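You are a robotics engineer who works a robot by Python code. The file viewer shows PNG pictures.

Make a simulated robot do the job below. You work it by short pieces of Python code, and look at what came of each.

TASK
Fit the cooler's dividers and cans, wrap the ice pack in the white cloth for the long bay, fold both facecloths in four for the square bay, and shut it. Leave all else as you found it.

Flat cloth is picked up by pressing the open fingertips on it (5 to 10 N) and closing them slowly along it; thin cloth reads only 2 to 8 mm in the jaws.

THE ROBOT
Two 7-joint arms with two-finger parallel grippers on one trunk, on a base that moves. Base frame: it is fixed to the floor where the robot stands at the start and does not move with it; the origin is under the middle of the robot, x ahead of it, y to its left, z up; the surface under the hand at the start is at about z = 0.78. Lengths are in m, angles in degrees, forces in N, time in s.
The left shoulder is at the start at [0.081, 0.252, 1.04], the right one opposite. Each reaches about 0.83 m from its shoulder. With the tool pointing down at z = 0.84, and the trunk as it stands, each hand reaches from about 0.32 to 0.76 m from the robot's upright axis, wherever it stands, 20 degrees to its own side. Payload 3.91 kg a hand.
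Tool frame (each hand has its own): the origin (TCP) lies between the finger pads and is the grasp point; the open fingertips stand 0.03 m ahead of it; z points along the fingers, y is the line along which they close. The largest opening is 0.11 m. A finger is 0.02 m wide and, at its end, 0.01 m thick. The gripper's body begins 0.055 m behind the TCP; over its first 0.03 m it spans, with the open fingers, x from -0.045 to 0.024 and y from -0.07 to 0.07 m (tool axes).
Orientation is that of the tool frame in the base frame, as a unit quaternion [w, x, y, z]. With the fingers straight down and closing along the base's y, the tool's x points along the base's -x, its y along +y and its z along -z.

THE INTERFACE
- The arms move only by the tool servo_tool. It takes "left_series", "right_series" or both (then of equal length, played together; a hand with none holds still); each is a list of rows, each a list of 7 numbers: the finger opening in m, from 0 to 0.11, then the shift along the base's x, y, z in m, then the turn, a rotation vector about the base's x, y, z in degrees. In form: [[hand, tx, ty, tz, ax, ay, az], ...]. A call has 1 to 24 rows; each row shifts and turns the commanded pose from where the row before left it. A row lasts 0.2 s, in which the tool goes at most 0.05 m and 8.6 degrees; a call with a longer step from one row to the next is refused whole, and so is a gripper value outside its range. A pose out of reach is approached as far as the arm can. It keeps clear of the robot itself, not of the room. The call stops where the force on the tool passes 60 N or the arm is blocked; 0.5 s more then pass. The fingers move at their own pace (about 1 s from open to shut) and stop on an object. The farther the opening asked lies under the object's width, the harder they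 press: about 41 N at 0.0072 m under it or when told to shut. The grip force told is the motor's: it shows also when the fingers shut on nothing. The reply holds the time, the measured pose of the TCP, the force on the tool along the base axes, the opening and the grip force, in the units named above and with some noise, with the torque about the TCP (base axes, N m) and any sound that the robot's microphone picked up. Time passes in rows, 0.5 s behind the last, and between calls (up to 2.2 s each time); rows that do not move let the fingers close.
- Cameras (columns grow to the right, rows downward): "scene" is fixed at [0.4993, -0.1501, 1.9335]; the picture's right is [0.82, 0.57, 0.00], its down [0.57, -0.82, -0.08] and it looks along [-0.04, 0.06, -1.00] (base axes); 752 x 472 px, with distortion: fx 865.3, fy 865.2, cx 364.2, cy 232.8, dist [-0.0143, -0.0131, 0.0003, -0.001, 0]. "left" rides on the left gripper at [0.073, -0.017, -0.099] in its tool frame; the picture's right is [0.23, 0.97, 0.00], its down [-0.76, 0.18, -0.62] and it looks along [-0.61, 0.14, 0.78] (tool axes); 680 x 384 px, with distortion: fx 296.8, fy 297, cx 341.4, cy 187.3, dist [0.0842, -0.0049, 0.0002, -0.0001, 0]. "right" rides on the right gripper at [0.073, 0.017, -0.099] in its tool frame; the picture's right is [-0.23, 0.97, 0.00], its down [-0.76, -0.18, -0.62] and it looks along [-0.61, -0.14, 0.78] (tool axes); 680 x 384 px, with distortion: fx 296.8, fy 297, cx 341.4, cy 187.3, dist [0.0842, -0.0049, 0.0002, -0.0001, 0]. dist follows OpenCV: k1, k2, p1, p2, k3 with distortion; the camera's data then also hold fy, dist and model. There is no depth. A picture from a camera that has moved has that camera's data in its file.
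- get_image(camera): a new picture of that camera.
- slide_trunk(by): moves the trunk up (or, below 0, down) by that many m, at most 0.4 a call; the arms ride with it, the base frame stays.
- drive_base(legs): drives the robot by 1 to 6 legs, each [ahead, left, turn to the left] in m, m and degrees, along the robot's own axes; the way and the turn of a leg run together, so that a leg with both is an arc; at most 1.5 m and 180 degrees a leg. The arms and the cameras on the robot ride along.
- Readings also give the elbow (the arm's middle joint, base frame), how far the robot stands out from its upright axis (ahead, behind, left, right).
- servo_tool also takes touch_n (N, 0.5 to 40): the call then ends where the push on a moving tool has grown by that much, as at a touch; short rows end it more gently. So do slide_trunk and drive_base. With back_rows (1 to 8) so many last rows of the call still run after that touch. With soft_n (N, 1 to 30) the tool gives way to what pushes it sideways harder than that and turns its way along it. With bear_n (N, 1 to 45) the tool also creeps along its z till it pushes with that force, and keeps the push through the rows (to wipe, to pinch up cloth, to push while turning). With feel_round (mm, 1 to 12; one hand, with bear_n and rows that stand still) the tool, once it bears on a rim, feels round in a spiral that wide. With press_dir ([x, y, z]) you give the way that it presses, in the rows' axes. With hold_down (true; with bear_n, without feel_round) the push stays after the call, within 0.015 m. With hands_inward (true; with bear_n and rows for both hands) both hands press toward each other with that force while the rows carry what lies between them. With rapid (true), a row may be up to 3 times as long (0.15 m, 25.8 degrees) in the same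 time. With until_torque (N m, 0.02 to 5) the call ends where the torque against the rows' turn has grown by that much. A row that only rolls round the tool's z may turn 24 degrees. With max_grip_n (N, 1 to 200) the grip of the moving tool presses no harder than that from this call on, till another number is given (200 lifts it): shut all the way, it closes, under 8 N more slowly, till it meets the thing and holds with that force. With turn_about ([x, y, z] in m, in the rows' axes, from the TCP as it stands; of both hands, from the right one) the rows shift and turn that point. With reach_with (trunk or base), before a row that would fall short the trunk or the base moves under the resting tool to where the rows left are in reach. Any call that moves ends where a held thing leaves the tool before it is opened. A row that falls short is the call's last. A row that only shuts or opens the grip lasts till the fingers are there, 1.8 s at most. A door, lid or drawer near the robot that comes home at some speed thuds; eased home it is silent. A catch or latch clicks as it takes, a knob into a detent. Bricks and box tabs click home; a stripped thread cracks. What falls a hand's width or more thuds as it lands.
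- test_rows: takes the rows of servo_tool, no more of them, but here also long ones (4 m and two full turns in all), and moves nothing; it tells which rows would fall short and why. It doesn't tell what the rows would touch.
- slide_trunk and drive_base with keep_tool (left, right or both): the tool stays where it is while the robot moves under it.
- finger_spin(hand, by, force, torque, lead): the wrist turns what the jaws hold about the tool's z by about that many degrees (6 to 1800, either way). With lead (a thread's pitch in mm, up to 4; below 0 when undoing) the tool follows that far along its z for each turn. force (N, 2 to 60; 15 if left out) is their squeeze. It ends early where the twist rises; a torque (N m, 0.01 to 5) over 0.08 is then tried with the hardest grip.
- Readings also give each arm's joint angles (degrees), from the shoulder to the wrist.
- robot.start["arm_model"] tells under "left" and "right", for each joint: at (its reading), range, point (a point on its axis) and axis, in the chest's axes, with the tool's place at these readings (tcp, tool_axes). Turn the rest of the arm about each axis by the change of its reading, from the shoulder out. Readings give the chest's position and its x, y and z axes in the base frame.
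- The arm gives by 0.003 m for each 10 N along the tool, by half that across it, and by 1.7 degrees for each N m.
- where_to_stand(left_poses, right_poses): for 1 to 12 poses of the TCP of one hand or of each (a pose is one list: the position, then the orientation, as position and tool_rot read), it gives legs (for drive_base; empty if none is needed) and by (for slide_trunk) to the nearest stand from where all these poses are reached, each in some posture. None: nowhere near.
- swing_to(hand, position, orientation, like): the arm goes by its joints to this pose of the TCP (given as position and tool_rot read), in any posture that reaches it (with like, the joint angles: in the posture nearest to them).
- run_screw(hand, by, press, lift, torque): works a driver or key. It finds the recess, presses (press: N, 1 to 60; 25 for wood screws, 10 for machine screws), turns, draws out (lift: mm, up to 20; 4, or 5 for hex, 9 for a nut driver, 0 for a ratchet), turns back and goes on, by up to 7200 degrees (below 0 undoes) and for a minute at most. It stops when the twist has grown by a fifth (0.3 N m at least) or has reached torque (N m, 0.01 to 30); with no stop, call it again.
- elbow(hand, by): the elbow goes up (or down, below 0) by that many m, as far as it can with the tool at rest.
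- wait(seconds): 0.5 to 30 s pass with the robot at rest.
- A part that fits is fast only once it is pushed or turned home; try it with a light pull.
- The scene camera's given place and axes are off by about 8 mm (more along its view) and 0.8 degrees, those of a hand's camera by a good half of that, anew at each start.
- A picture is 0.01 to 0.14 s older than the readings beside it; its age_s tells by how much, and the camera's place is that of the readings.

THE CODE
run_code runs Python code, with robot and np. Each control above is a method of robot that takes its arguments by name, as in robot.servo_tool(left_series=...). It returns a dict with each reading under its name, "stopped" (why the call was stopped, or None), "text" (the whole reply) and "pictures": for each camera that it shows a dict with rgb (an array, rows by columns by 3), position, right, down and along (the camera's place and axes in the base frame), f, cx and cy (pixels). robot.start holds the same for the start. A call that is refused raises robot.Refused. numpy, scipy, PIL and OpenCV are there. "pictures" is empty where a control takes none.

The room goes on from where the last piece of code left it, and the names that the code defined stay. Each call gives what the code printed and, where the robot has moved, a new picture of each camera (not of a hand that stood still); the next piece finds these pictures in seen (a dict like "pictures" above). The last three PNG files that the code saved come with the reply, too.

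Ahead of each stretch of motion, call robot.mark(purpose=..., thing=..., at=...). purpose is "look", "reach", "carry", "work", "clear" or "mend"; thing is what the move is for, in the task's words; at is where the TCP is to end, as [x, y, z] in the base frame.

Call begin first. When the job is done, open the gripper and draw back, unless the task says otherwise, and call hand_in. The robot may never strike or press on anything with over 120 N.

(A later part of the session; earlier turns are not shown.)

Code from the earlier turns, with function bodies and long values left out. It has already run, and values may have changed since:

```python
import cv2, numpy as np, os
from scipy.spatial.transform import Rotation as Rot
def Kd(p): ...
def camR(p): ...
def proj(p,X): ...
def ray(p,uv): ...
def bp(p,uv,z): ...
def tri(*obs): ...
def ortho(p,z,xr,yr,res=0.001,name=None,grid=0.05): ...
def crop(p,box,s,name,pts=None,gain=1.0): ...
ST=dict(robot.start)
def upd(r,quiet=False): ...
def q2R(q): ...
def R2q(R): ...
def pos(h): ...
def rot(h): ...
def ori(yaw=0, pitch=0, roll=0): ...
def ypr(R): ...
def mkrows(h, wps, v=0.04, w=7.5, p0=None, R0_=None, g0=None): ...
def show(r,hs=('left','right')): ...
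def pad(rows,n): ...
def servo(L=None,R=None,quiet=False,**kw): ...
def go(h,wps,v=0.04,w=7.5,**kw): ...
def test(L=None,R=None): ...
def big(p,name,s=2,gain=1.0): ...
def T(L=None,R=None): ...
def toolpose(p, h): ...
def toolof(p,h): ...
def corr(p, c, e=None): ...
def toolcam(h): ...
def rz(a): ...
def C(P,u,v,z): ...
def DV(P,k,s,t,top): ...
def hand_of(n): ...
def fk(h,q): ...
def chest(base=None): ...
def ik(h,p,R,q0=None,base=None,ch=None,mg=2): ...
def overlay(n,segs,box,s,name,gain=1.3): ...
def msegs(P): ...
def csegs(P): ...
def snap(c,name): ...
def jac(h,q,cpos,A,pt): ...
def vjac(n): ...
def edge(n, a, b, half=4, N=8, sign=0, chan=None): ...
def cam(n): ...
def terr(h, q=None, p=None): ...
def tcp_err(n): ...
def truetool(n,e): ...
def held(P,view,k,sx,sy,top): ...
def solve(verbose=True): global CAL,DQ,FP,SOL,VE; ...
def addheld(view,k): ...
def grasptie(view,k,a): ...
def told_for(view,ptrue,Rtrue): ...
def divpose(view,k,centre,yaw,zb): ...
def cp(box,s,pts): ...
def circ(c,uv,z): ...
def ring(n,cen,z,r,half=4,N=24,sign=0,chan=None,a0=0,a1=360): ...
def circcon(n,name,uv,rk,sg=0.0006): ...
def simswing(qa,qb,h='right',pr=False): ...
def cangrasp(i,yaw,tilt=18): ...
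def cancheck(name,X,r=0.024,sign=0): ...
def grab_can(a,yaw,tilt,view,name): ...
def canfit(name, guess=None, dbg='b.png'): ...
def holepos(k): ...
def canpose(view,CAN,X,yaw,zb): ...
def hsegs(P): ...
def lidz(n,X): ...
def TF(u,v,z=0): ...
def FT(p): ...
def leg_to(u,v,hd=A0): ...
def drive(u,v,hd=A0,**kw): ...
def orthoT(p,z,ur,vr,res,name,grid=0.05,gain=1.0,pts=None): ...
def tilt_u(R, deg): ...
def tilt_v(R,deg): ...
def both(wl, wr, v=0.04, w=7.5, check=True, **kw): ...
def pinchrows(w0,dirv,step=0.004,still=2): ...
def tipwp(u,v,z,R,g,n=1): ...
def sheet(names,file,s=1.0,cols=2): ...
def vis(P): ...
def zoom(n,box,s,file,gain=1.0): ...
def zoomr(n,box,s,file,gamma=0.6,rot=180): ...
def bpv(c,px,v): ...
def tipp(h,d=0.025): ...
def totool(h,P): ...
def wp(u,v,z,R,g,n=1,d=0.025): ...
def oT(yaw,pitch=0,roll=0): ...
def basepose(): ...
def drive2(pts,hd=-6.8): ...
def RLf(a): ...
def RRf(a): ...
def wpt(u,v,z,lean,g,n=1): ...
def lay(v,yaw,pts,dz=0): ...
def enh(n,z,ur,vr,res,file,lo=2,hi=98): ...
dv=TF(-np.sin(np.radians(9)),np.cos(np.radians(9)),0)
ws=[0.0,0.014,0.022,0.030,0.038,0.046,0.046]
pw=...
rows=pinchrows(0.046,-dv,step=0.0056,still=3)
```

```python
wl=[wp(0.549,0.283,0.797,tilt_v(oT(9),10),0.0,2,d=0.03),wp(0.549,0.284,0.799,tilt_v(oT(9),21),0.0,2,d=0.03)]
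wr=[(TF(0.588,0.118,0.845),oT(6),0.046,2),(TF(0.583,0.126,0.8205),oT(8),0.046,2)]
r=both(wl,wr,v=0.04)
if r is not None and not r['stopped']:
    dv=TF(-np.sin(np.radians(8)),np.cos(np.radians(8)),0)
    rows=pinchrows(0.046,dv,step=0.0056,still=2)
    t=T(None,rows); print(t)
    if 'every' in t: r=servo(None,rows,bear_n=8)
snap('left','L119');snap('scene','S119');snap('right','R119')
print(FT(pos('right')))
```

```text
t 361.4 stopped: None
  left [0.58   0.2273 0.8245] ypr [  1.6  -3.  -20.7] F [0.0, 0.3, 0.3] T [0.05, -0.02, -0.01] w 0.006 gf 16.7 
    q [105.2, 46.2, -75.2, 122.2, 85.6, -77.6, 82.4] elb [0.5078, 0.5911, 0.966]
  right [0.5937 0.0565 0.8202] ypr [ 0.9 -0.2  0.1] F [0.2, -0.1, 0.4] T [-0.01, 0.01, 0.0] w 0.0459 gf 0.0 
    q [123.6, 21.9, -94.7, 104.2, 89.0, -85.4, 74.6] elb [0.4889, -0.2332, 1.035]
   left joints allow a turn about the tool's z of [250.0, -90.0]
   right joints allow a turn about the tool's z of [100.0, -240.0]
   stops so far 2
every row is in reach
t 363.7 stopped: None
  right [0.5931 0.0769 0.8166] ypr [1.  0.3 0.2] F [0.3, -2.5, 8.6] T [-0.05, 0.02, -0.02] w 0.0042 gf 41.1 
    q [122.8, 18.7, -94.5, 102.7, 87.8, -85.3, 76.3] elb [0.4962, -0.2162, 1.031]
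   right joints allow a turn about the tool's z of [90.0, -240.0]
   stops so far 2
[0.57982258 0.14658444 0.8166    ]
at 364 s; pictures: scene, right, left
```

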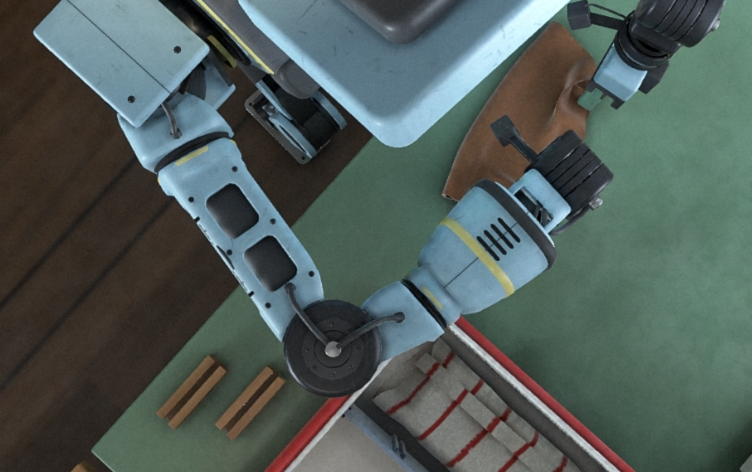

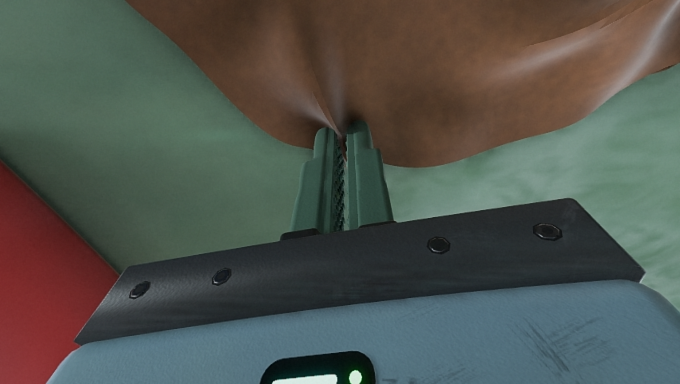

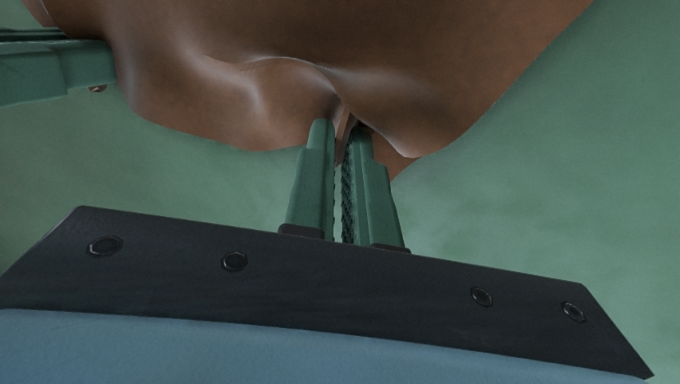

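```python
wl=[wp(0.547,0.284,0.822,tilt_v(oT(9),18),0.0,3,d=0.03)]
wr=[wp(0.574,0.146,0.819,tilt_v(oT(8),-4),0.0,3,d=0.03)]
r=both(wl,wr,v=0.04)
snap('left','L120');snap('scene','S120');snap('right','R120')
zoom('L120',(0,0,480,240),2.5,'/tmp/a.png',1.7)
zoom('R120',(160,0,680,240),2.5,'/tmp/b.png',1.7)
```

```text
t 364.8 stopped: None
  left [0.5788 0.2261 0.8505] ypr [  1.7  -3.2 -17.9] F [0.1, -0.1, -0.2] T [0.03, 0.02, -0.03] w 0.006 gf 16.7 
    q [108.8, 44.3, -74.1, 122.1, 88.6, -82.6, 84.9] elb [0.5181, 0.582, 0.98]
  right [0.5869 0.0758 0.8444] ypr [1.4 0.  3.7] F [0.4, -0.1, -0.1] T [0.0, 0.06, 0.01] w 0.0042 gf 41.6 
    q [123.9, 21.3, -91.0, 105.4, 90.8, -85.5, 75.9] elb [0.4901, -0.2299, 1.039]
   left joints allow a turn about the tool's z of [250.0, -80.0]
   right joints allow a turn about the tool's z of [90.0, -240.0]
   stops so far 2
at 365 s; pictures: scene, right, left, a.png, b.png
```

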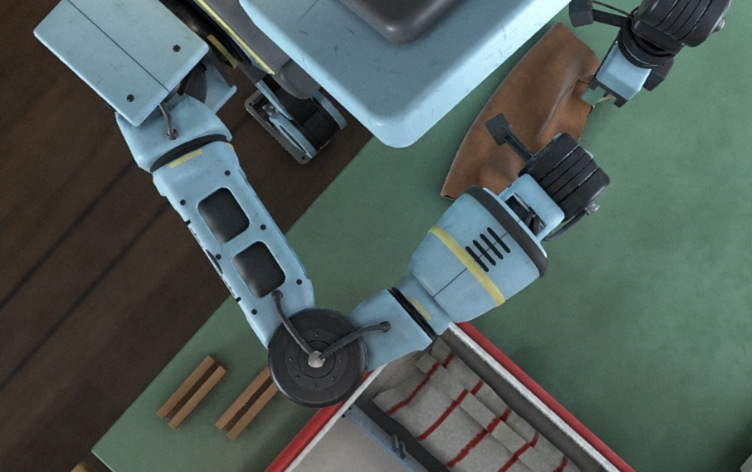

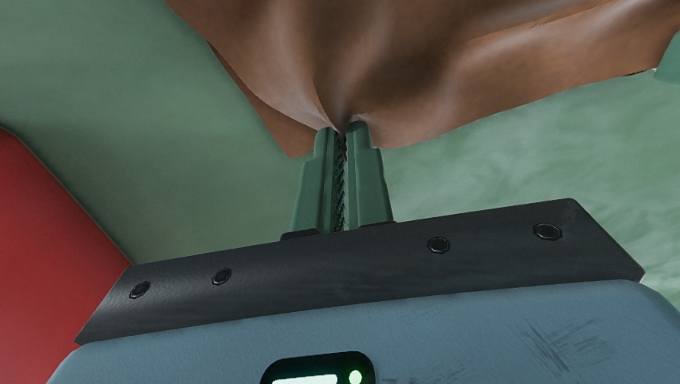

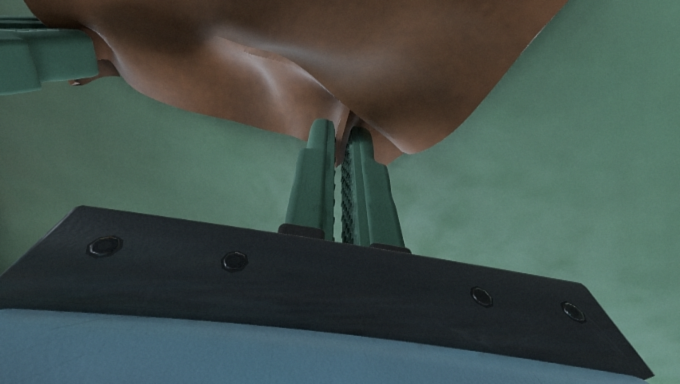

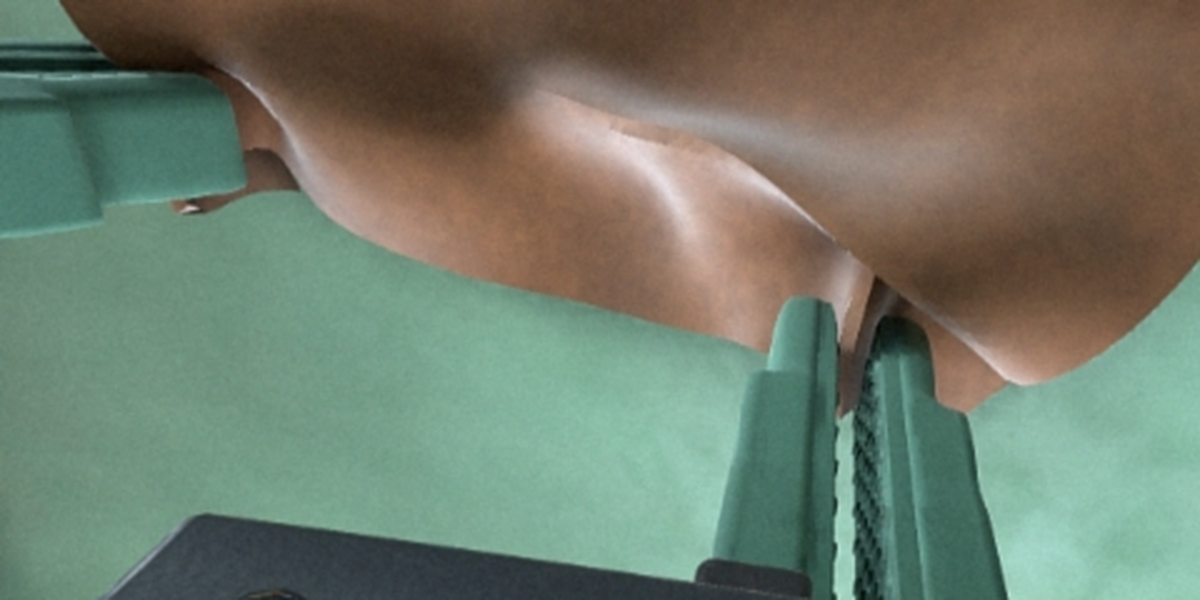

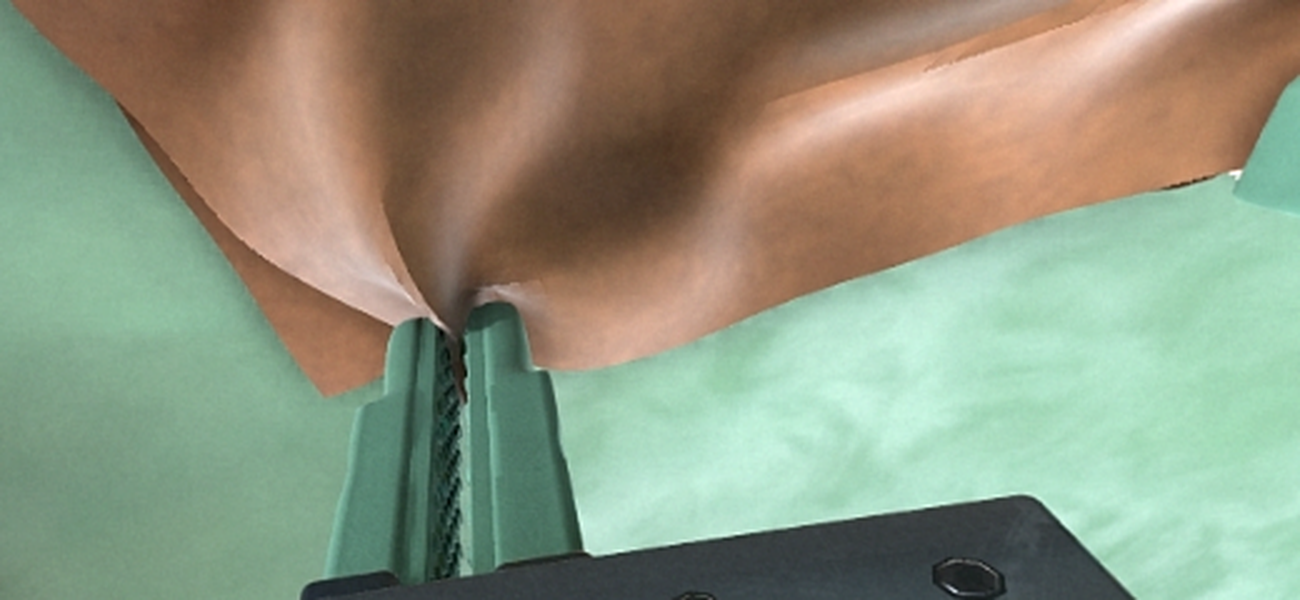

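```python
print(FT(bp(cam('R120'),(291,158),0.785)))
wl=[wp(0.533,0.272,0.853,tilt_v(oT(9),15),0.0,2,d=0.03),wp(0.512,0.258,0.884,tilt_v(oT(9),13),0.0,3,d=0.03)]
wr=[wp(0.560,0.134,0.85,tilt_v(oT(8),-7),0.0,2,d=0.03),wp(0.540,0.120,0.878,tilt_v(oT(8),-9),0.0,3,d=0.03)]
r=both(wl,wr,v=0.04)
snap('left','L121');snap('scene','S121');snap('right','R121')
orthoT(cam('S121'),0.786,(0.40,0.70),(0.0,0.45),0.0004,'/tmp/b.png',gain=1.3,grid=0.025)
sheet(['L121','R121'],'/tmp/a.png',1.6,1)
```

```text
[0.60149713 0.10919687 0.785     ]
t 366.4 stopped: None
  left [0.5393 0.2031 0.9126] ypr [  2.1  -2.1 -13.1] F [0.2, 0.0, 0.2] T [-0.04, 0.0, -0.01] w 0.0051 gf 41.7 
    q [118.3, 37.2, -72.5, 126.1, 95.3, -90.8, 98.2] elb [0.5439, 0.545, 1.0208]
  right [0.55   0.0503 0.9076] ypr [0.9 1.3 9.2] F [0.2, 0.0, 0.0] T [-0.07, 0.04, 0.01] w 0.0042 gf 40.8 
    q [128.5, 30.3, -85.0, 116.9, 97.5, -85.5, 79.2] elb [0.4652, -0.2761, 1.0659]
   left joints allow a turn about the tool's z of [270.0, -70.0]
   right joints allow a turn about the tool's z of [90.0, -250.0]
   stops so far 2
at 367 s; pictures: scene, right, left, b.png, a.png
```

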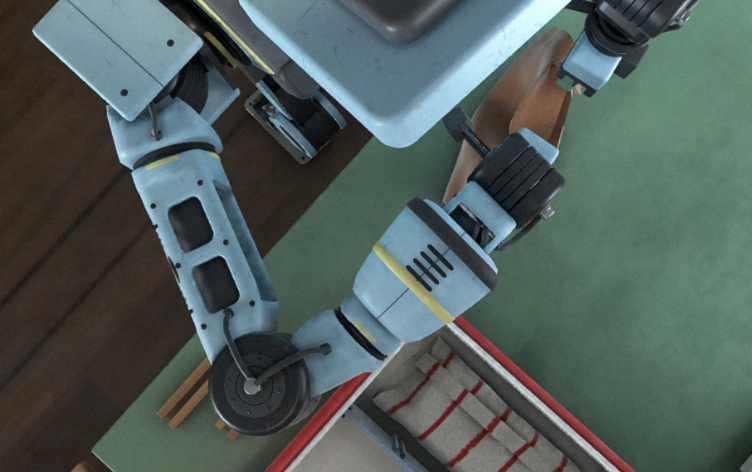

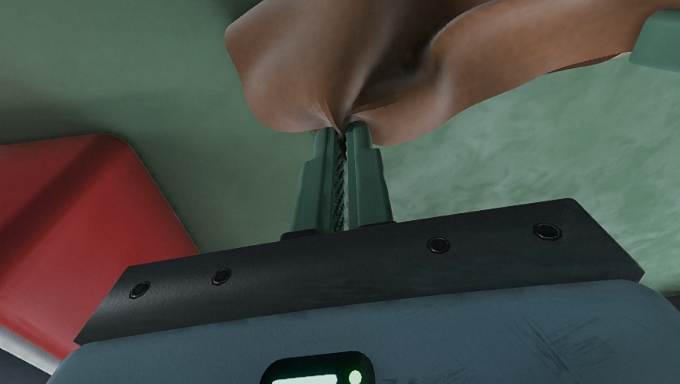

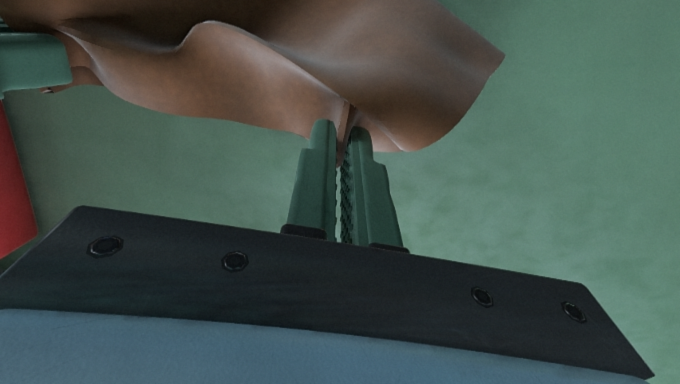

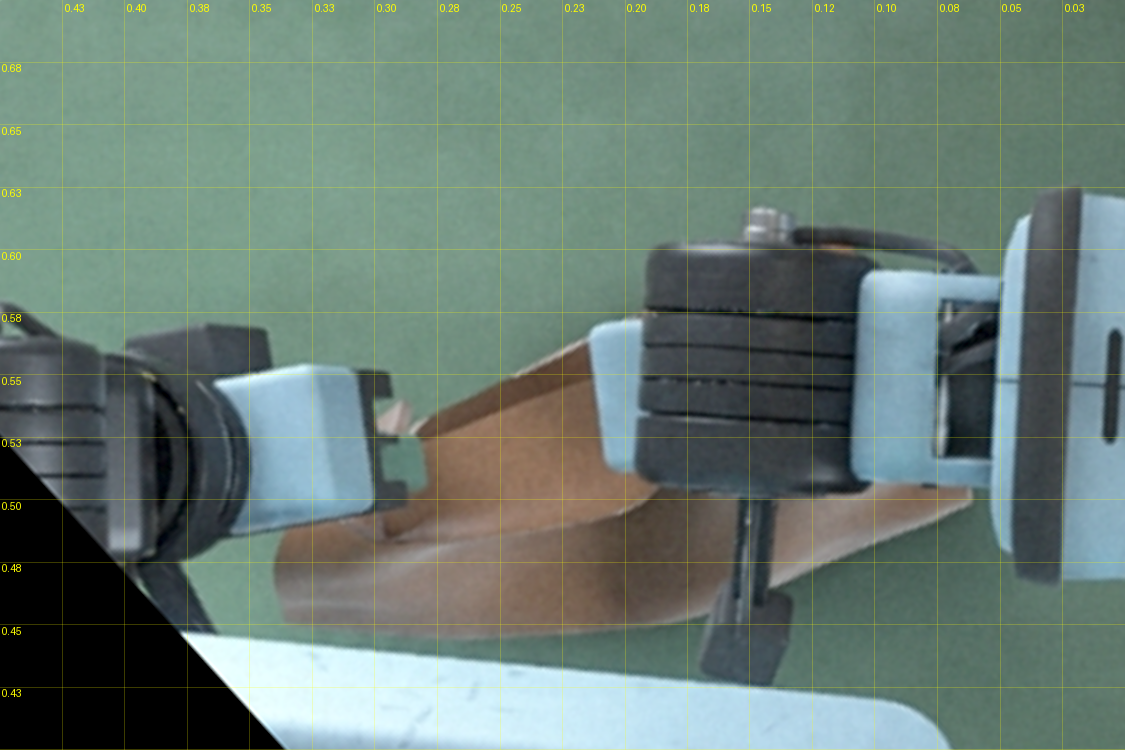

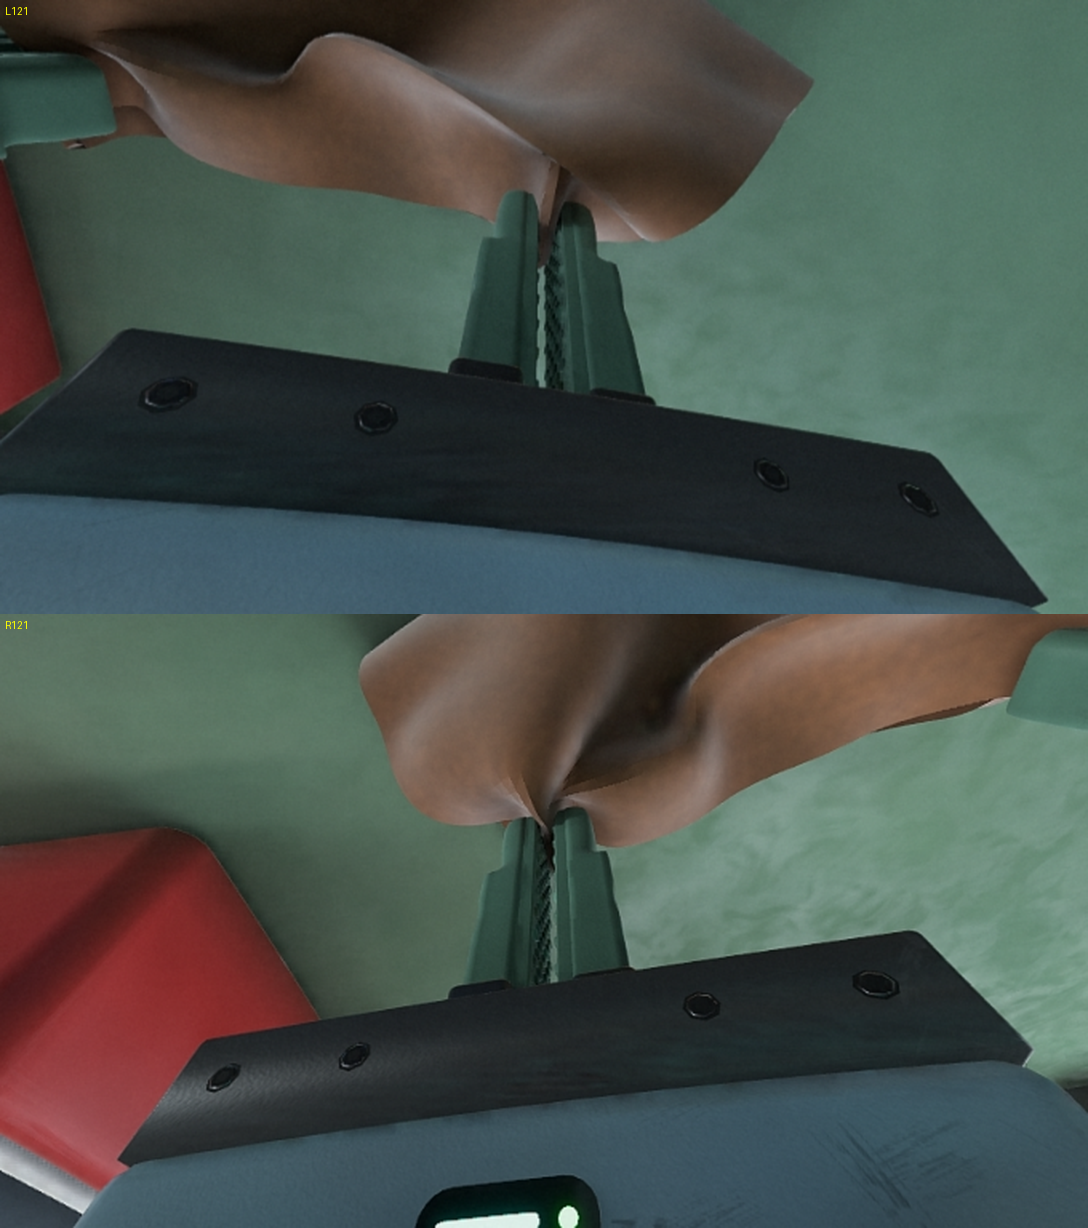

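```python
wl=[wp(0.536,0.266,0.866,tilt_v(oT(7),13),0.0,2,d=0.03),wp(0.558,0.278,0.835,tilt_v(oT(5),13),0.0,2,d=0.03),wp(0.572,0.288,0.803,tilt_v(oT(4),12),0.0,3,d=0.03)]
wr=[wp(0.556,0.128,0.862,tilt_v(oT(6),-9),0.0,2,d=0.03),wp(0.570,0.140,0.832,tilt_v(oT(5),-9),0.0,2,d=0.03),wp(0.579,0.150,0.801,tilt_v(oT(4),-9),0.0,3,d=0.03)]
r=both(wl,wr,v=0.04)
snap('left','L122');snap('scene','S122');snap('right','R122')
orthoT(cam('S122'),0.786,(0.40,0.70),(0.0,0.45),0.0004,'/tmp/b.png',gain=1.3,grid=0.025)
sheet(['L122','R122'],'/tmp/a.png',1.6,1)
```

```text
t 368.7 stopped: None
  left [0.603  0.2244 0.8323] ypr [ -3.1  -0.7 -11.9] F [-0.3, -0.3, 0.4] T [-0.01, -0.01, 0.11] w 0.0048 gf 40.9 
    q [110.7, 40.2, -78.3, 116.1, 85.7, -85.8, 78.4] elb [0.5319, 0.5601, 0.984]
  right [0.5922 0.0759 0.8309] ypr [-2.6  0.8  8.9] F [0.0, -0.2, 0.3] T [-0.05, 0.0, 0.09] w 0.0042 gf 40.6 
    q [120.8, 23.8, -90.3, 106.4, 88.2, -80.7, 78.1] elb [0.484, -0.2428, 1.0229]
   left joints allow a turn about the tool's z of [250.0, -90.0]
   right joints allow a turn about the tool's z of [90.0, -250.0]
   stops so far 2
at 369 s; pictures: scene, right, left, b.png, a.png
```

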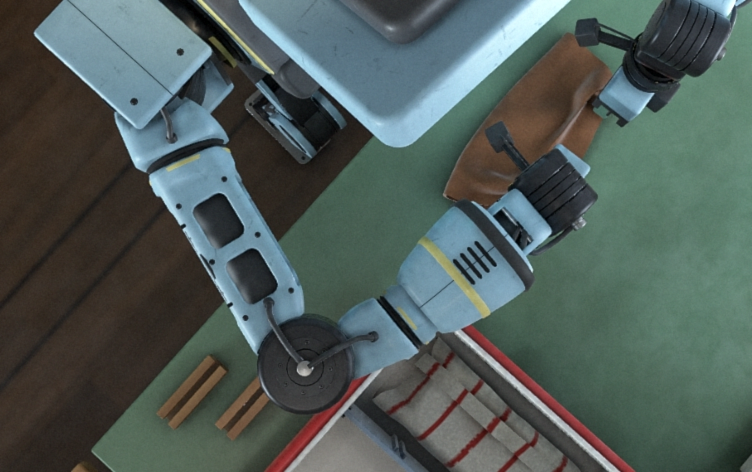

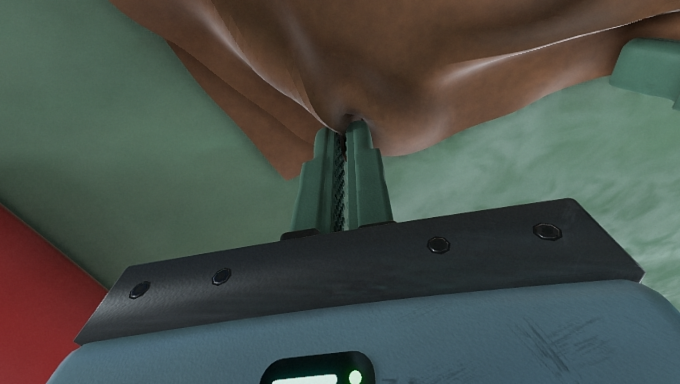

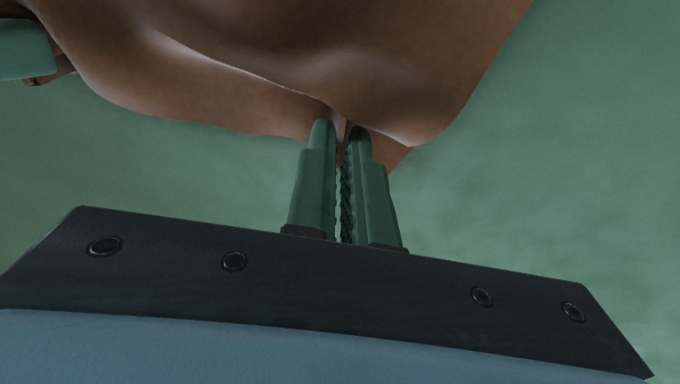

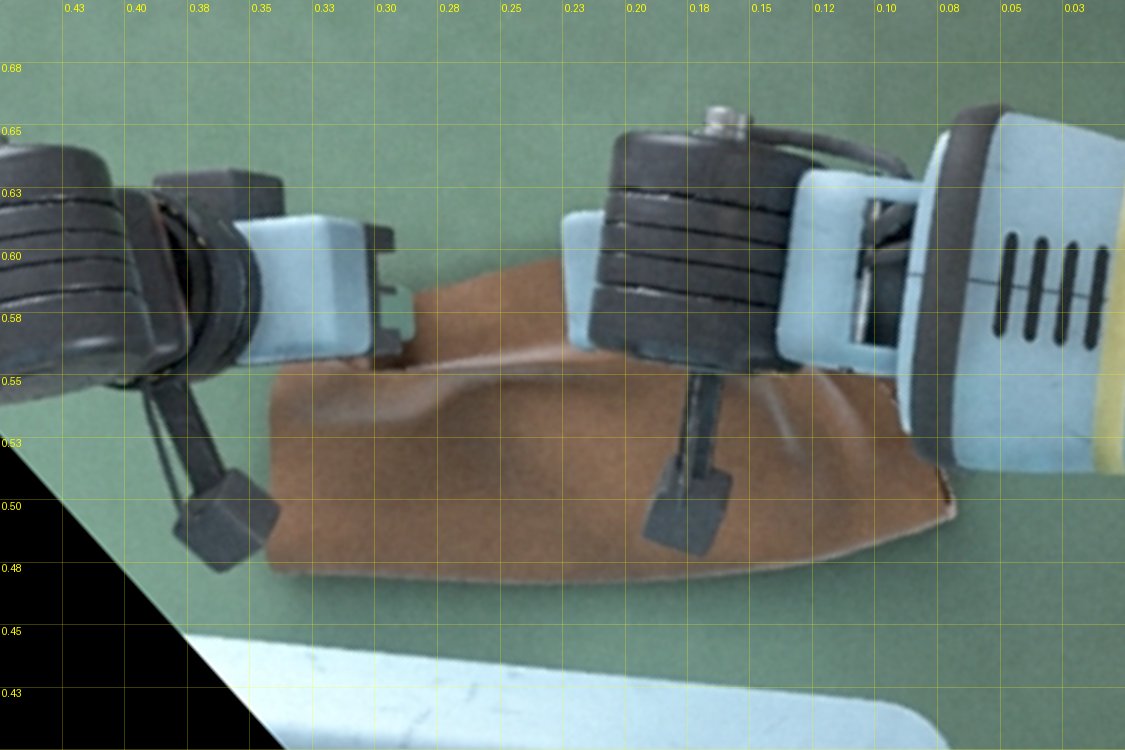

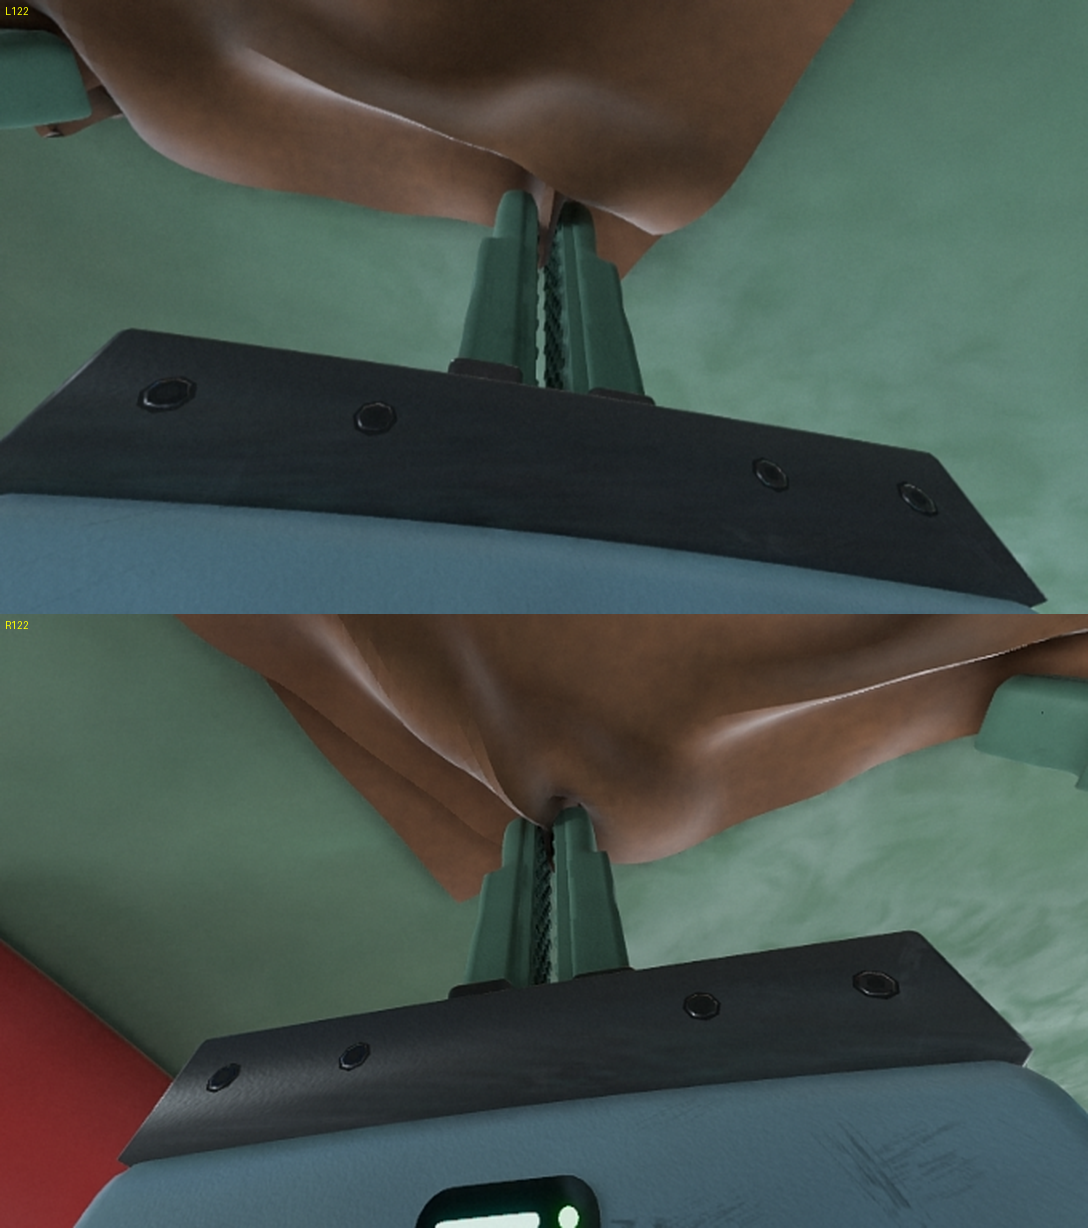

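```python
print(FT(bp(cam('R122'),(288,180),0.785)))
for h in('left','right'): print(h,FT(tipp(h,0.03)),FT(pos(h)))
# clearance model: boxes for gripper body, camera
def boxpts(p,R,h):
    s=1 if h=='right' else -1
    B=[((-0.01,0.01),(-0.013,0.013),(-0.055,0.03)),((-0.045,0.024),(-0.07,0.07),(-0.09,-0.055)),((-0.045,0.045),(-0.045,0.045),(-0.2,-0.09)),((0.055,0.105),(s*0.017-0.022,s*0.017+0.022),(-0.135,-0.088)),((0.02,0.08),(-0.012,0.02*1),(-0.15,-0.115))]
    P=[]
    for b in B:
        g=np.meshgrid(*[np.linspace(a,c,max(2,int((c-a)/0.008)+1)) for a,c in b]); P.append(np.stack([x.ravel() for x in g],1))
    return p+np.vstack(P)@R.as_matrix().T
from scipy.spatial import cKDTree
def clear(pl,Rl,pr,Rr): 
    A=boxpts(pl,Rl,'left');B=boxpts(pr,Rr,'right'); return round(float(cKDTree(A).query(B)[0].min()),3),round(float(B[:,2].min()),3)
print(clear(pos('left'),rot('left'),pos('right'),rot('right')))
for ll in (12,25,30):
  wl_=wp(0.572,0.288,0.80,tilt_v(oT(4),ll),0,1,d=0.03)
  for yaw,lean,lu in((0,-25,0),(0,-35,0),(0,-30,-10),(90,-35,0),(45,-35,0)):
    out=[]
    for u in(0.505,0.455):
        w=wp(u,0.275,0.789,tilt_u(tilt_v(oT(yaw),lean),lu),0,1,d=0.03); out.append(clear(wl_[0],wl_[1],w[0],w[1])); q,e1,e2,el=ik('right',w[0],w[1],None,ST['robot x, y, heading']); out.append((e1,np.round(q).tolist(),np.round(FT(el),2).tolist()))
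    print(ll,yaw,lean,lu,out)
```

```text
[0.60983345 0.11019495 0.785     ]
left [0.57222152 0.28804702 0.80294178] [0.57218835 0.29421905 0.8323    ]
right [0.57913881 0.1501203  0.80126042] [0.57904731 0.14548491 0.8309    ]
(0.031, 0.799)
12 0 -25 0 [(0.002, 0.784), (0.0, [112.0, 14.0, -88.0, 112.0, 76.0, -69.0, 98.0], [0.52, -0.13, 0.98]), (0.003, 0.784), (0.0, [110.0, 12.0, -88.0, 120.0, 71.0, -72.0, 108.0], [0.52, -0.12, 0.96])]
12 0 -35 0 [(0.001, 0.782), (0.0, [107.0, 19.0, -86.0, 116.0, 72.0, -61.0, 96.0], [0.5, -0.16, 0.95]), (0.005, 0.782), (0.0, [104.0, 18.0, -86.0, 124.0, 65.0, -65.0, 105.0], [0.5, -0.15, 0.93])]
12 0 -30 -10 [(0.002, 0.781), (0.0, [108.0, 16.0, -88.0, 120.0, 60.0, -68.0, 102.0], [0.51, -0.14, 0.95]), (0.003, 0.781), (0.0, [106.0, 14.0, -88.0, 127.0, 55.0, -74.0, 110.0], [0.51, -0.13, 0.94])]
12 90 -35 0 [(0.002, 0.783), (0.0, [115.0, 19.0, -94.0, 116.0, 75.0, -53.0, 9.0], [0.51, -0.16, 0.99]), (0.026, 0.783), (0.0, [115.0, 18.0, -96.0, 124.0, 67.0, -54.0, 20.0], [0.51, -0.15, 0.99])]
12 45 -35 0 [(0.002, 0.78), (0.0, [111.0, 20.0, -90.0, 116.0, 73.0, -56.0, 52.0], [0.51, -0.16, 0.97]), (0.017, 0.78), (0.0, [111.0, 19.0, -92.0, 124.0, 66.0, -59.0, 63.0], [0.51, -0.15, 0.96])]
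25 0 -25 0 [(0.002, 0.784), (0.0, [112.0, 14.0, -88.0, 112.0, 76.0, -69.0, 98.0], [0.52, -0.13, 0.98]), (0.009, 0.784), (0.0, [110.0, 12.0, -88.0, 120.0, 71.0, -72.0, 108.0], [0.52, -0.12, 0.96])]
25 0 -35 0 [(0.003, 0.782), (0.0, [107.0, 19.0, -86.0, 116.0, 72.0, -61.0, 96.0], [0.5, -0.16, 0.95]), (0.026, 0.782), (0.0, [104.0, 18.0, -86.0, 124.0, 65.0, -65.0, 105.0], [0.5, -0.15, 0.93])]
25 0 -30 -10 [(0.015, 0.781), (0.0, [108.0, 16.0, -88.0, 120.0, 60.0, -68.0, 102.0], [0.51, -0.14, 0.95]), (0.014, 0.781), (0.0, [106.0, 14.0, -88.0, 127.0, 55.0, -74.0, 110.0], [0.51, -0.13, 0.94])]
25 90 -35 0 [(0.011, 0.783), (0.0, [115.0, 19.0, -94.0, 116.0, 75.0, -53.0, 9.0], [0.51, -0.16, 0.99]), (0.03, 0.783), (0.0, [115.0, 18.0, -96.0, 124.0, 67.0, -54.0, 20.0], [0.51, -0.15, 0.99])]
25 45 -35 0 [(0.016, 0.78), (0.0, [111.0, 20.0, -90.0, 116.0, 73.0, -56.0, 52.0], [0.51, -0.16, 0.97]), (0.034, 0.78), (0.0, [111.0, 19.0, -92.0, 124.0, 66.0, -59.0, 63.0], [0.51, -0.15, 0.96])]
30 0 -25 0 [(0.002, 0.784), (0.0, [112.0, 14.0, -88.0, 112.0, 76.0, -69.0, 98.0], [0.52, -0.13, 0.98]), (0.017, 0.784), (0.0, [110.0, 12.0, -88.0, 120.0, 71.0, -72.0, 108.0], [0.52, -0.12, 0.96])]
30 0 -35 0 [(0.003, 0.782), (0.0, [107.0, 19.0, -86.0, 116.0, 72.0, -61.0, 96.0], [0.5, -0.16, 0.95]), (0.035, 0.782), (0.0, [104.0, 18.0, -86.0, 124.0, 65.0, -65.0, 105.0], [0.5, -0.15, 0.93])]
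30 0 -30 -10 [(0.021, 0.781), (0.0, [108.0, 16.0, -88.0, 120.0, 60.0, -68.0, 102.0], [0.51, -0.14, 0.95]), (0.023, 0.781), (0.0, [106.0, 14.0, -88.0, 127.0, 55.0, -74.0, 110.0], [0.51, -0.13, 0.94])]
30 90 -35 0 [(0.019, 0.783), (0.0, [115.0, 19.0, -94.0, 116.0, 75.0, -53.0, 9.0], [0.51, -0.16, 0.99]), (0.034, 0.783), (0.0, [115.0, 18.0, -96.0, 124.0, 67.0, -54.0, 20.0], [0.51, -0.15, 0.99])]
30 45 -35 0 [(0.024, 0.78), (0.0, [111.0, 20.0, -90.0, 116.0, 73.0, -56.0, 52.0], [0.51, -0.16, 0.97]), (0.039, 0.78), (0.0, [111.0, 19.0, -92.0, 124.0, 66.0, -59.0, 63.0], [0.51, -0.15, 0.96])]
at 369 s; pictures: none, as the robot has not moved
```

```python
import itertools
res=[]
for ly,lv,lu in itertools.product((-25,-10,4),(25,35),(0,12)):
    wl_=wp(0.572,0.288,0.80,tilt_u(tilt_v(oT(ly),lv),lu),0,1,d=0.03); A=cKDTree(boxpts(wl_[0],wl_[1],'left')); zl=A.data[:,2].min()
    el_=ik('left',wl_[0],wl_[1],None,ST['robot x, y, heading'])
    for ry,rv,ru in itertools.product((20,45,70,90),(-15,-25),(0,-12,-22)):
        c=[]
        for u in(0.505,0.46):
            w=wp(u,0.275,0.789,tilt_u(tilt_v(oT(ry),rv),ru),0,1,d=0.03); c.append(A.query(boxpts(w[0],w[1],'right'))[0].min())
        res.append((round(min(c),3),ly,lv,lu,ry,rv,ru,el_[1],np.round(FT(el_[3]),2).tolist()))
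res.sort(reverse=True)
for x in res[:14]: print(x)
print()
for x in [x for x in res if x[3]==0 and x[2]==25][:8]: print(x)
for ry,rv,ru in((45,-25,-12),(45,-25,-22),(70,-25,-12),(20,-25,-22),(45,-15,-22)):
    for u in(0.505,0.46):
        w=wp(u,0.275,0.789,tilt_u(tilt_v(oT(ry),rv),ru),0,1,d=0.03); q,e1,e2,el=ik('right',w[0],w[1],None,ST['robot x, y, heading']); print(ry,rv,ru,u,e1,np.round(q),np.round(FT(el),3))
```

```text
(np.float64(0.045), 4, 35, 12, 45, -15, -22, 0.0, [0.42, 0.66, 0.95])
(np.float64(0.045), 4, 35, 12, 45, -25, -12, 0.0, [0.42, 0.66, 0.95])
(np.float64(0.045), 4, 35, 12, 45, -25, -22, 0.0, [0.42, 0.66, 0.95])
(np.float64(0.045), 4, 25, 12, 45, -25, -22, 0.0, [0.44, 0.64, 0.96])
(np.float64(0.045), -25, 35, 12, 20, -25, -22, 0.0, [0.42, 0.65, 0.94])
(np.float64(0.044), -10, 35, 12, 45, -15, -22, 0.0, [0.42, 0.66, 0.94])
(np.float64(0.044), -10, 35, 12, 45, -25, -12, 0.0, [0.42, 0.66, 0.94])
(np.float64(0.044), -10, 35, 12, 45, -25, -22, 0.0, [0.42, 0.66, 0.94])
(np.float64(0.043), -10, 25, 12, 45, -25, -22, 0.0, [0.44, 0.63, 0.96])
(np.float64(0.042), -25, 35, 12, 45, -25, -12, 0.0, [0.42, 0.65, 0.94])
(np.float64(0.041), 4, 35, 12, 90, -25, -22, 0.0, [0.42, 0.66, 0.95])
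(np.float64(0.041), -25, 35, 12, 45, -15, -22, 0.0, [0.42, 0.65, 0.94])
(np.float64(0.041), -25, 35, 12, 45, -25, -22, 0.0, [0.42, 0.65, 0.94])
(np.float64(0.041), -25, 25, 12, 20, -25, -22, 0.0, [0.44, 0.63, 0.96])

(np.float64(0.028), -10, 25, 0, 45, -25, -22, 0.0, [0.43, 0.65, 0.97])
(np.float64(0.024), 4, 25, 0, 45, -25, -22, 0.0, [0.43, 0.65, 0.97])
(np.float64(0.024), -25, 25, 0, 45, -25, -22, 0.0, [0.43, 0.65, 0.97])
(np.float64(0.022), -25, 25, 0, 20, -25, -22, 0.0, [0.43, 0.65, 0.97])
(np.float64(0.017), 4, 25, 0, 90, -25, -22, 0.0, [0.43, 0.65, 0.97])
(np.float64(0.016), -10, 25, 0, 45, -15, -22, 0.0, [0.43, 0.65, 0.97])
(np.float64(0.015), -10, 25, 0, 45, -25, -12, 0.0, [0.43, 0.65, 0.97])
(np.float64(0.014), -25, 25, 0, 45, -25, -12, 0.0, [0.43, 0.65, 0.97])
45 -25 -12 0.505 0.0 [118.  12. -95. 119.  63. -66.  63.] [ 0.523 -0.12   1.005]
45 -25 -12 0.46 0.0 [117.  10. -96. 125.  59. -71.  72.] [ 0.523 -0.108  1.   ]
45 -25 -22 0.505 0.0 [118.  11. -98. 123.  50. -71.  70.] [ 0.524 -0.111  1.004]
45 -25 -22 0.46 0.0 [118.   8. -99. 129.  48. -76.  78.] [ 0.525 -0.092  1.003]
70 -25 -12 0.505 0.0 [119.  12. -96. 119.  63. -66.  39.] [ 0.523 -0.12   1.009]
70 -25 -12 0.46 0.0 [122.  10. -99. 125.  60. -67.  49.] [ 0.525 -0.105  1.023]
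20 -25 -22 0.505 0.0 [114.  11. -94. 123.  49. -75.  91.] [ 0.52  -0.113  0.98 ]
20 -25 -22 0.46 0.0 [113.   8. -96. 129.  46. -81.  99.] [ 0.52  -0.096  0.973]
45 -15 -22 0.505 0.0 [ 124.    4. -100.  119.   59.  -78.   72.] [ 0.527 -0.069  1.034]
45 -15 -22 0.46 0.0 [ 123.    0. -100.  124.   58.  -82.   80.] [ 0.526 -0.05   1.032]
at 369 s; pictures: none, as the robot has not moved
```

```python
for ly,lv,lu in((0,22,10),(0,28,10),(0,28,15)):
    wl_=wp(0.572,0.288,0.80,tilt_u(tilt_v(oT(ly),lv),lu),0,1,d=0.03); A=cKDTree(boxpts(wl_[0],wl_[1],'left'))
    for ry,rp in((15,30),(25,25),(25,32),(35,28),(45,28)):
        o=[]
        for u in(0.495,0.455):
            w=wp(u,0.283,0.789,oT(ry,rp),0,1,d=0.03); B=boxpts(w[0],w[1],'right'); q,e1,e2,el=ik('right',w[0],w[1],None,ST['robot x, y, heading'])
            o.append((round(A.query(B)[0].min(),3),e1,np.round(FT(el),2).tolist(),np.round(q).tolist()))
        print(ly,lv,lu,ry,rp,o)
```

```text
0 22 10 15 30 [(np.float64(0.028), 0.0, [0.52, -0.02, 1.02], [122.0, -5.0, -100.0, 116.0, 55.0, -92.0, 108.0]), (np.float64(0.062), 0.0, [0.52, -0.0, 1.02], [121.0, -8.0, -100.0, 120.0, 56.0, -96.0, 114.0])]
0 22 10 25 25 [(np.float64(0.02), 0.0, [0.52, -0.04, 1.03], [122.0, -1.0, -98.0, 116.0, 60.0, -85.0, 95.0]), (np.float64(0.053), 0.0, [0.52, -0.02, 1.02], [122.0, -4.0, -98.0, 121.0, 60.0, -89.0, 102.0])]
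0 22 10 25 32 [(np.float64(0.036), 0.0, [0.52, -0.04, 1.02], [121.0, -1.0, -100.0, 120.0, 51.0, -88.0, 100.0]), (np.float64(0.067), 0.0, [0.52, -0.02, 1.01], [120.0, -5.0, -100.0, 124.0, 51.0, -92.0, 106.0])]
0 22 10 35 28 [(np.float64(0.029), 0.0, [0.53, -0.06, 1.02], [121.0, 2.0, -99.0, 120.0, 56.0, -81.0, 87.0]), (np.float64(0.058), 0.0, [0.52, -0.04, 1.02], [121.0, -1.0, -99.0, 124.0, 54.0, -85.0, 93.0])]
0 22 10 45 28 [(np.float64(0.031), 0.0, [0.53, -0.08, 1.02], [121.0, 5.0, -98.0, 120.0, 56.0, -76.0, 76.0]), (np.float64(0.056), 0.0, [0.53, -0.06, 1.02], [121.0, 2.0, -99.0, 125.0, 55.0, -79.0, 83.0])]
0 28 10 15 30 [(np.float64(0.027), 0.0, [0.52, -0.02, 1.02], [122.0, -5.0, -100.0, 116.0, 55.0, -92.0, 108.0]), (np.float64(0.061), 0.0, [0.52, -0.0, 1.02], [121.0, -8.0, -100.0, 120.0, 56.0, -96.0, 114.0])]
0 28 10 25 25 [(np.float64(0.025), 0.0, [0.52, -0.04, 1.03], [122.0, -1.0, -98.0, 116.0, 60.0, -85.0, 95.0]), (np.float64(0.057), 0.0, [0.52, -0.02, 1.02], [122.0, -4.0, -98.0, 121.0, 60.0, -89.0, 102.0])]
0 28 10 25 32 [(np.float64(0.04), 0.0, [0.52, -0.04, 1.02], [121.0, -1.0, -100.0, 120.0, 51.0, -88.0, 100.0]), (np.float64(0.071), 0.0, [0.52, -0.02, 1.01], [120.0, -5.0, -100.0, 124.0, 51.0, -92.0, 106.0])]
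0 28 10 35 28 [(np.float64(0.035), 0.0, [0.53, -0.06, 1.02], [121.0, 2.0, -99.0, 120.0, 56.0, -81.0, 87.0]), (np.float64(0.064), 0.0, [0.52, -0.04, 1.02], [121.0, -1.0, -99.0, 124.0, 54.0, -85.0, 93.0])]
0 28 10 45 28 [(np.float64(0.039), 0.0, [0.53, -0.08, 1.02], [121.0, 5.0, -98.0, 120.0, 56.0, -76.0, 76.0]), (np.float64(0.063), 0.0, [0.53, -0.06, 1.02], [121.0, 2.0, -99.0, 125.0, 55.0, -79.0, 83.0])]
0 28 15 15 30 [(np.float64(0.039), 0.0, [0.52, -0.02, 1.02], [122.0, -5.0, -100.0, 116.0, 55.0, -92.0, 108.0]), (np.float64(0.073), 0.0, [0.52, -0.0, 1.02], [121.0, -8.0, -100.0, 120.0, 56.0, -96.0, 114.0])]
0 28 15 25 25 [(np.float64(0.037), 0.0, [0.52, -0.04, 1.03], [122.0, -1.0, -98.0, 116.0, 60.0, -85.0, 95.0]), (np.float64(0.07), 0.0, [0.52, -0.02, 1.02], [122.0, -4.0, -98.0, 121.0, 60.0, -89.0, 102.0])]
0 28 15 25 32 [(np.float64(0.052), 0.0, [0.52, -0.04, 1.02], [121.0, -1.0, -100.0, 120.0, 51.0, -88.0, 100.0]), (np.float64(0.083), 0.0, [0.52, -0.02, 1.01], [120.0, -5.0, -100.0, 124.0, 51.0, -92.0, 106.0])]
0 28 15 35 28 [(np.float64(0.047), 0.0, [0.53, -0.06, 1.02], [121.0, 2.0, -99.0, 120.0, 56.0, -81.0, 87.0]), (np.float64(0.076), 0.0, [0.52, -0.04, 1.02], [121.0, -1.0, -99.0, 124.0, 54.0, -85.0, 93.0])]
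0 28 15 45 28 [(np.float64(0.049), 0.0, [0.53, -0.08, 1.02], [121.0, 5.0, -98.0, 120.0, 56.0, -76.0, 76.0]), (np.float64(0.074), 0.0, [0.53, -0.06, 1.02], [121.0, 2.0, -99.0, 125.0, 55.0, -79.0, 83.0])]
at 369 s; pictures: none, as the robot has not moved
```

```python
robot.mark(purpose='mend',thing='brown facecloth',at=[float(a) for a in wp(0.495,0.283,0.82,oT(20,32),0,d=0.03)[0]])
RL=tilt_u(tilt_v(oT(2),22),10)
wl=[wp(0.572,0.288,0.80,tilt_v(oT(4),12),0.0,2,d=0.03),wp(0.572,0.288,0.799,tilt_u(tilt_v(oT(3),17),4),0.0,2,d=0.03),wp(0.572,0.288,0.798,RL,0.0,2,d=0.03),wp(0.572,0.288,0.798,RL,0.0,2,d=0.03)]
wr=[wp(0.579,0.140,0.803,tilt_v(oT(4),-9),0.034,3,d=0.03),wp(0.56,0.142,0.842,tilt_v(oT(8,8),-5),0.034,2,d=0.03),wp(0.505,0.19,0.842,oT(16,26),0.034,3,d=0.03),wp(0.493,0.283,0.82,oT(20,32),0.034,3,d=0.03)]
L,R=both(wl,wr,v=0.04,check='only')
def simclear(L,R):
    pl,Rl,pr,Rr=pos('left'),rot('left'),pos('right'),rot('right'); o=[]
    for a,b in zip(L,R):
        pl=pl+a[1:4]; Rl=Rot.from_rotvec(a[4:],degrees=True)*Rl; pr=pr+b[1:4]; Rr=Rot.from_rotvec(b[4:],degrees=True)*Rr
        o.append(clear(pl,Rl,pr,Rr)[0])
    return o
c=simclear(L,R); t=T(L,R); print(len(L),c,t)
if min(c)>0.025 and 'every' in t: r=servo(L,R)
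snap('left','L123');snap('scene','S123');snap('right','R123')
orthoT(cam('S123'),0.786,(0.40,0.70),(0.0,0.45),0.0004,'/tmp/b.png',gain=1.3,grid=0.025)
sheet(['L123','R123'],'/tmp/a.png',1.6,1)
```

```text
11 [0.034, 0.038, 0.042, 0.043, 0.048, 0.036, 0.048, 0.035, 0.015, 0.018, 0.02] every row is in reach
at 369 s; pictures: scene, b.png, a.png
```

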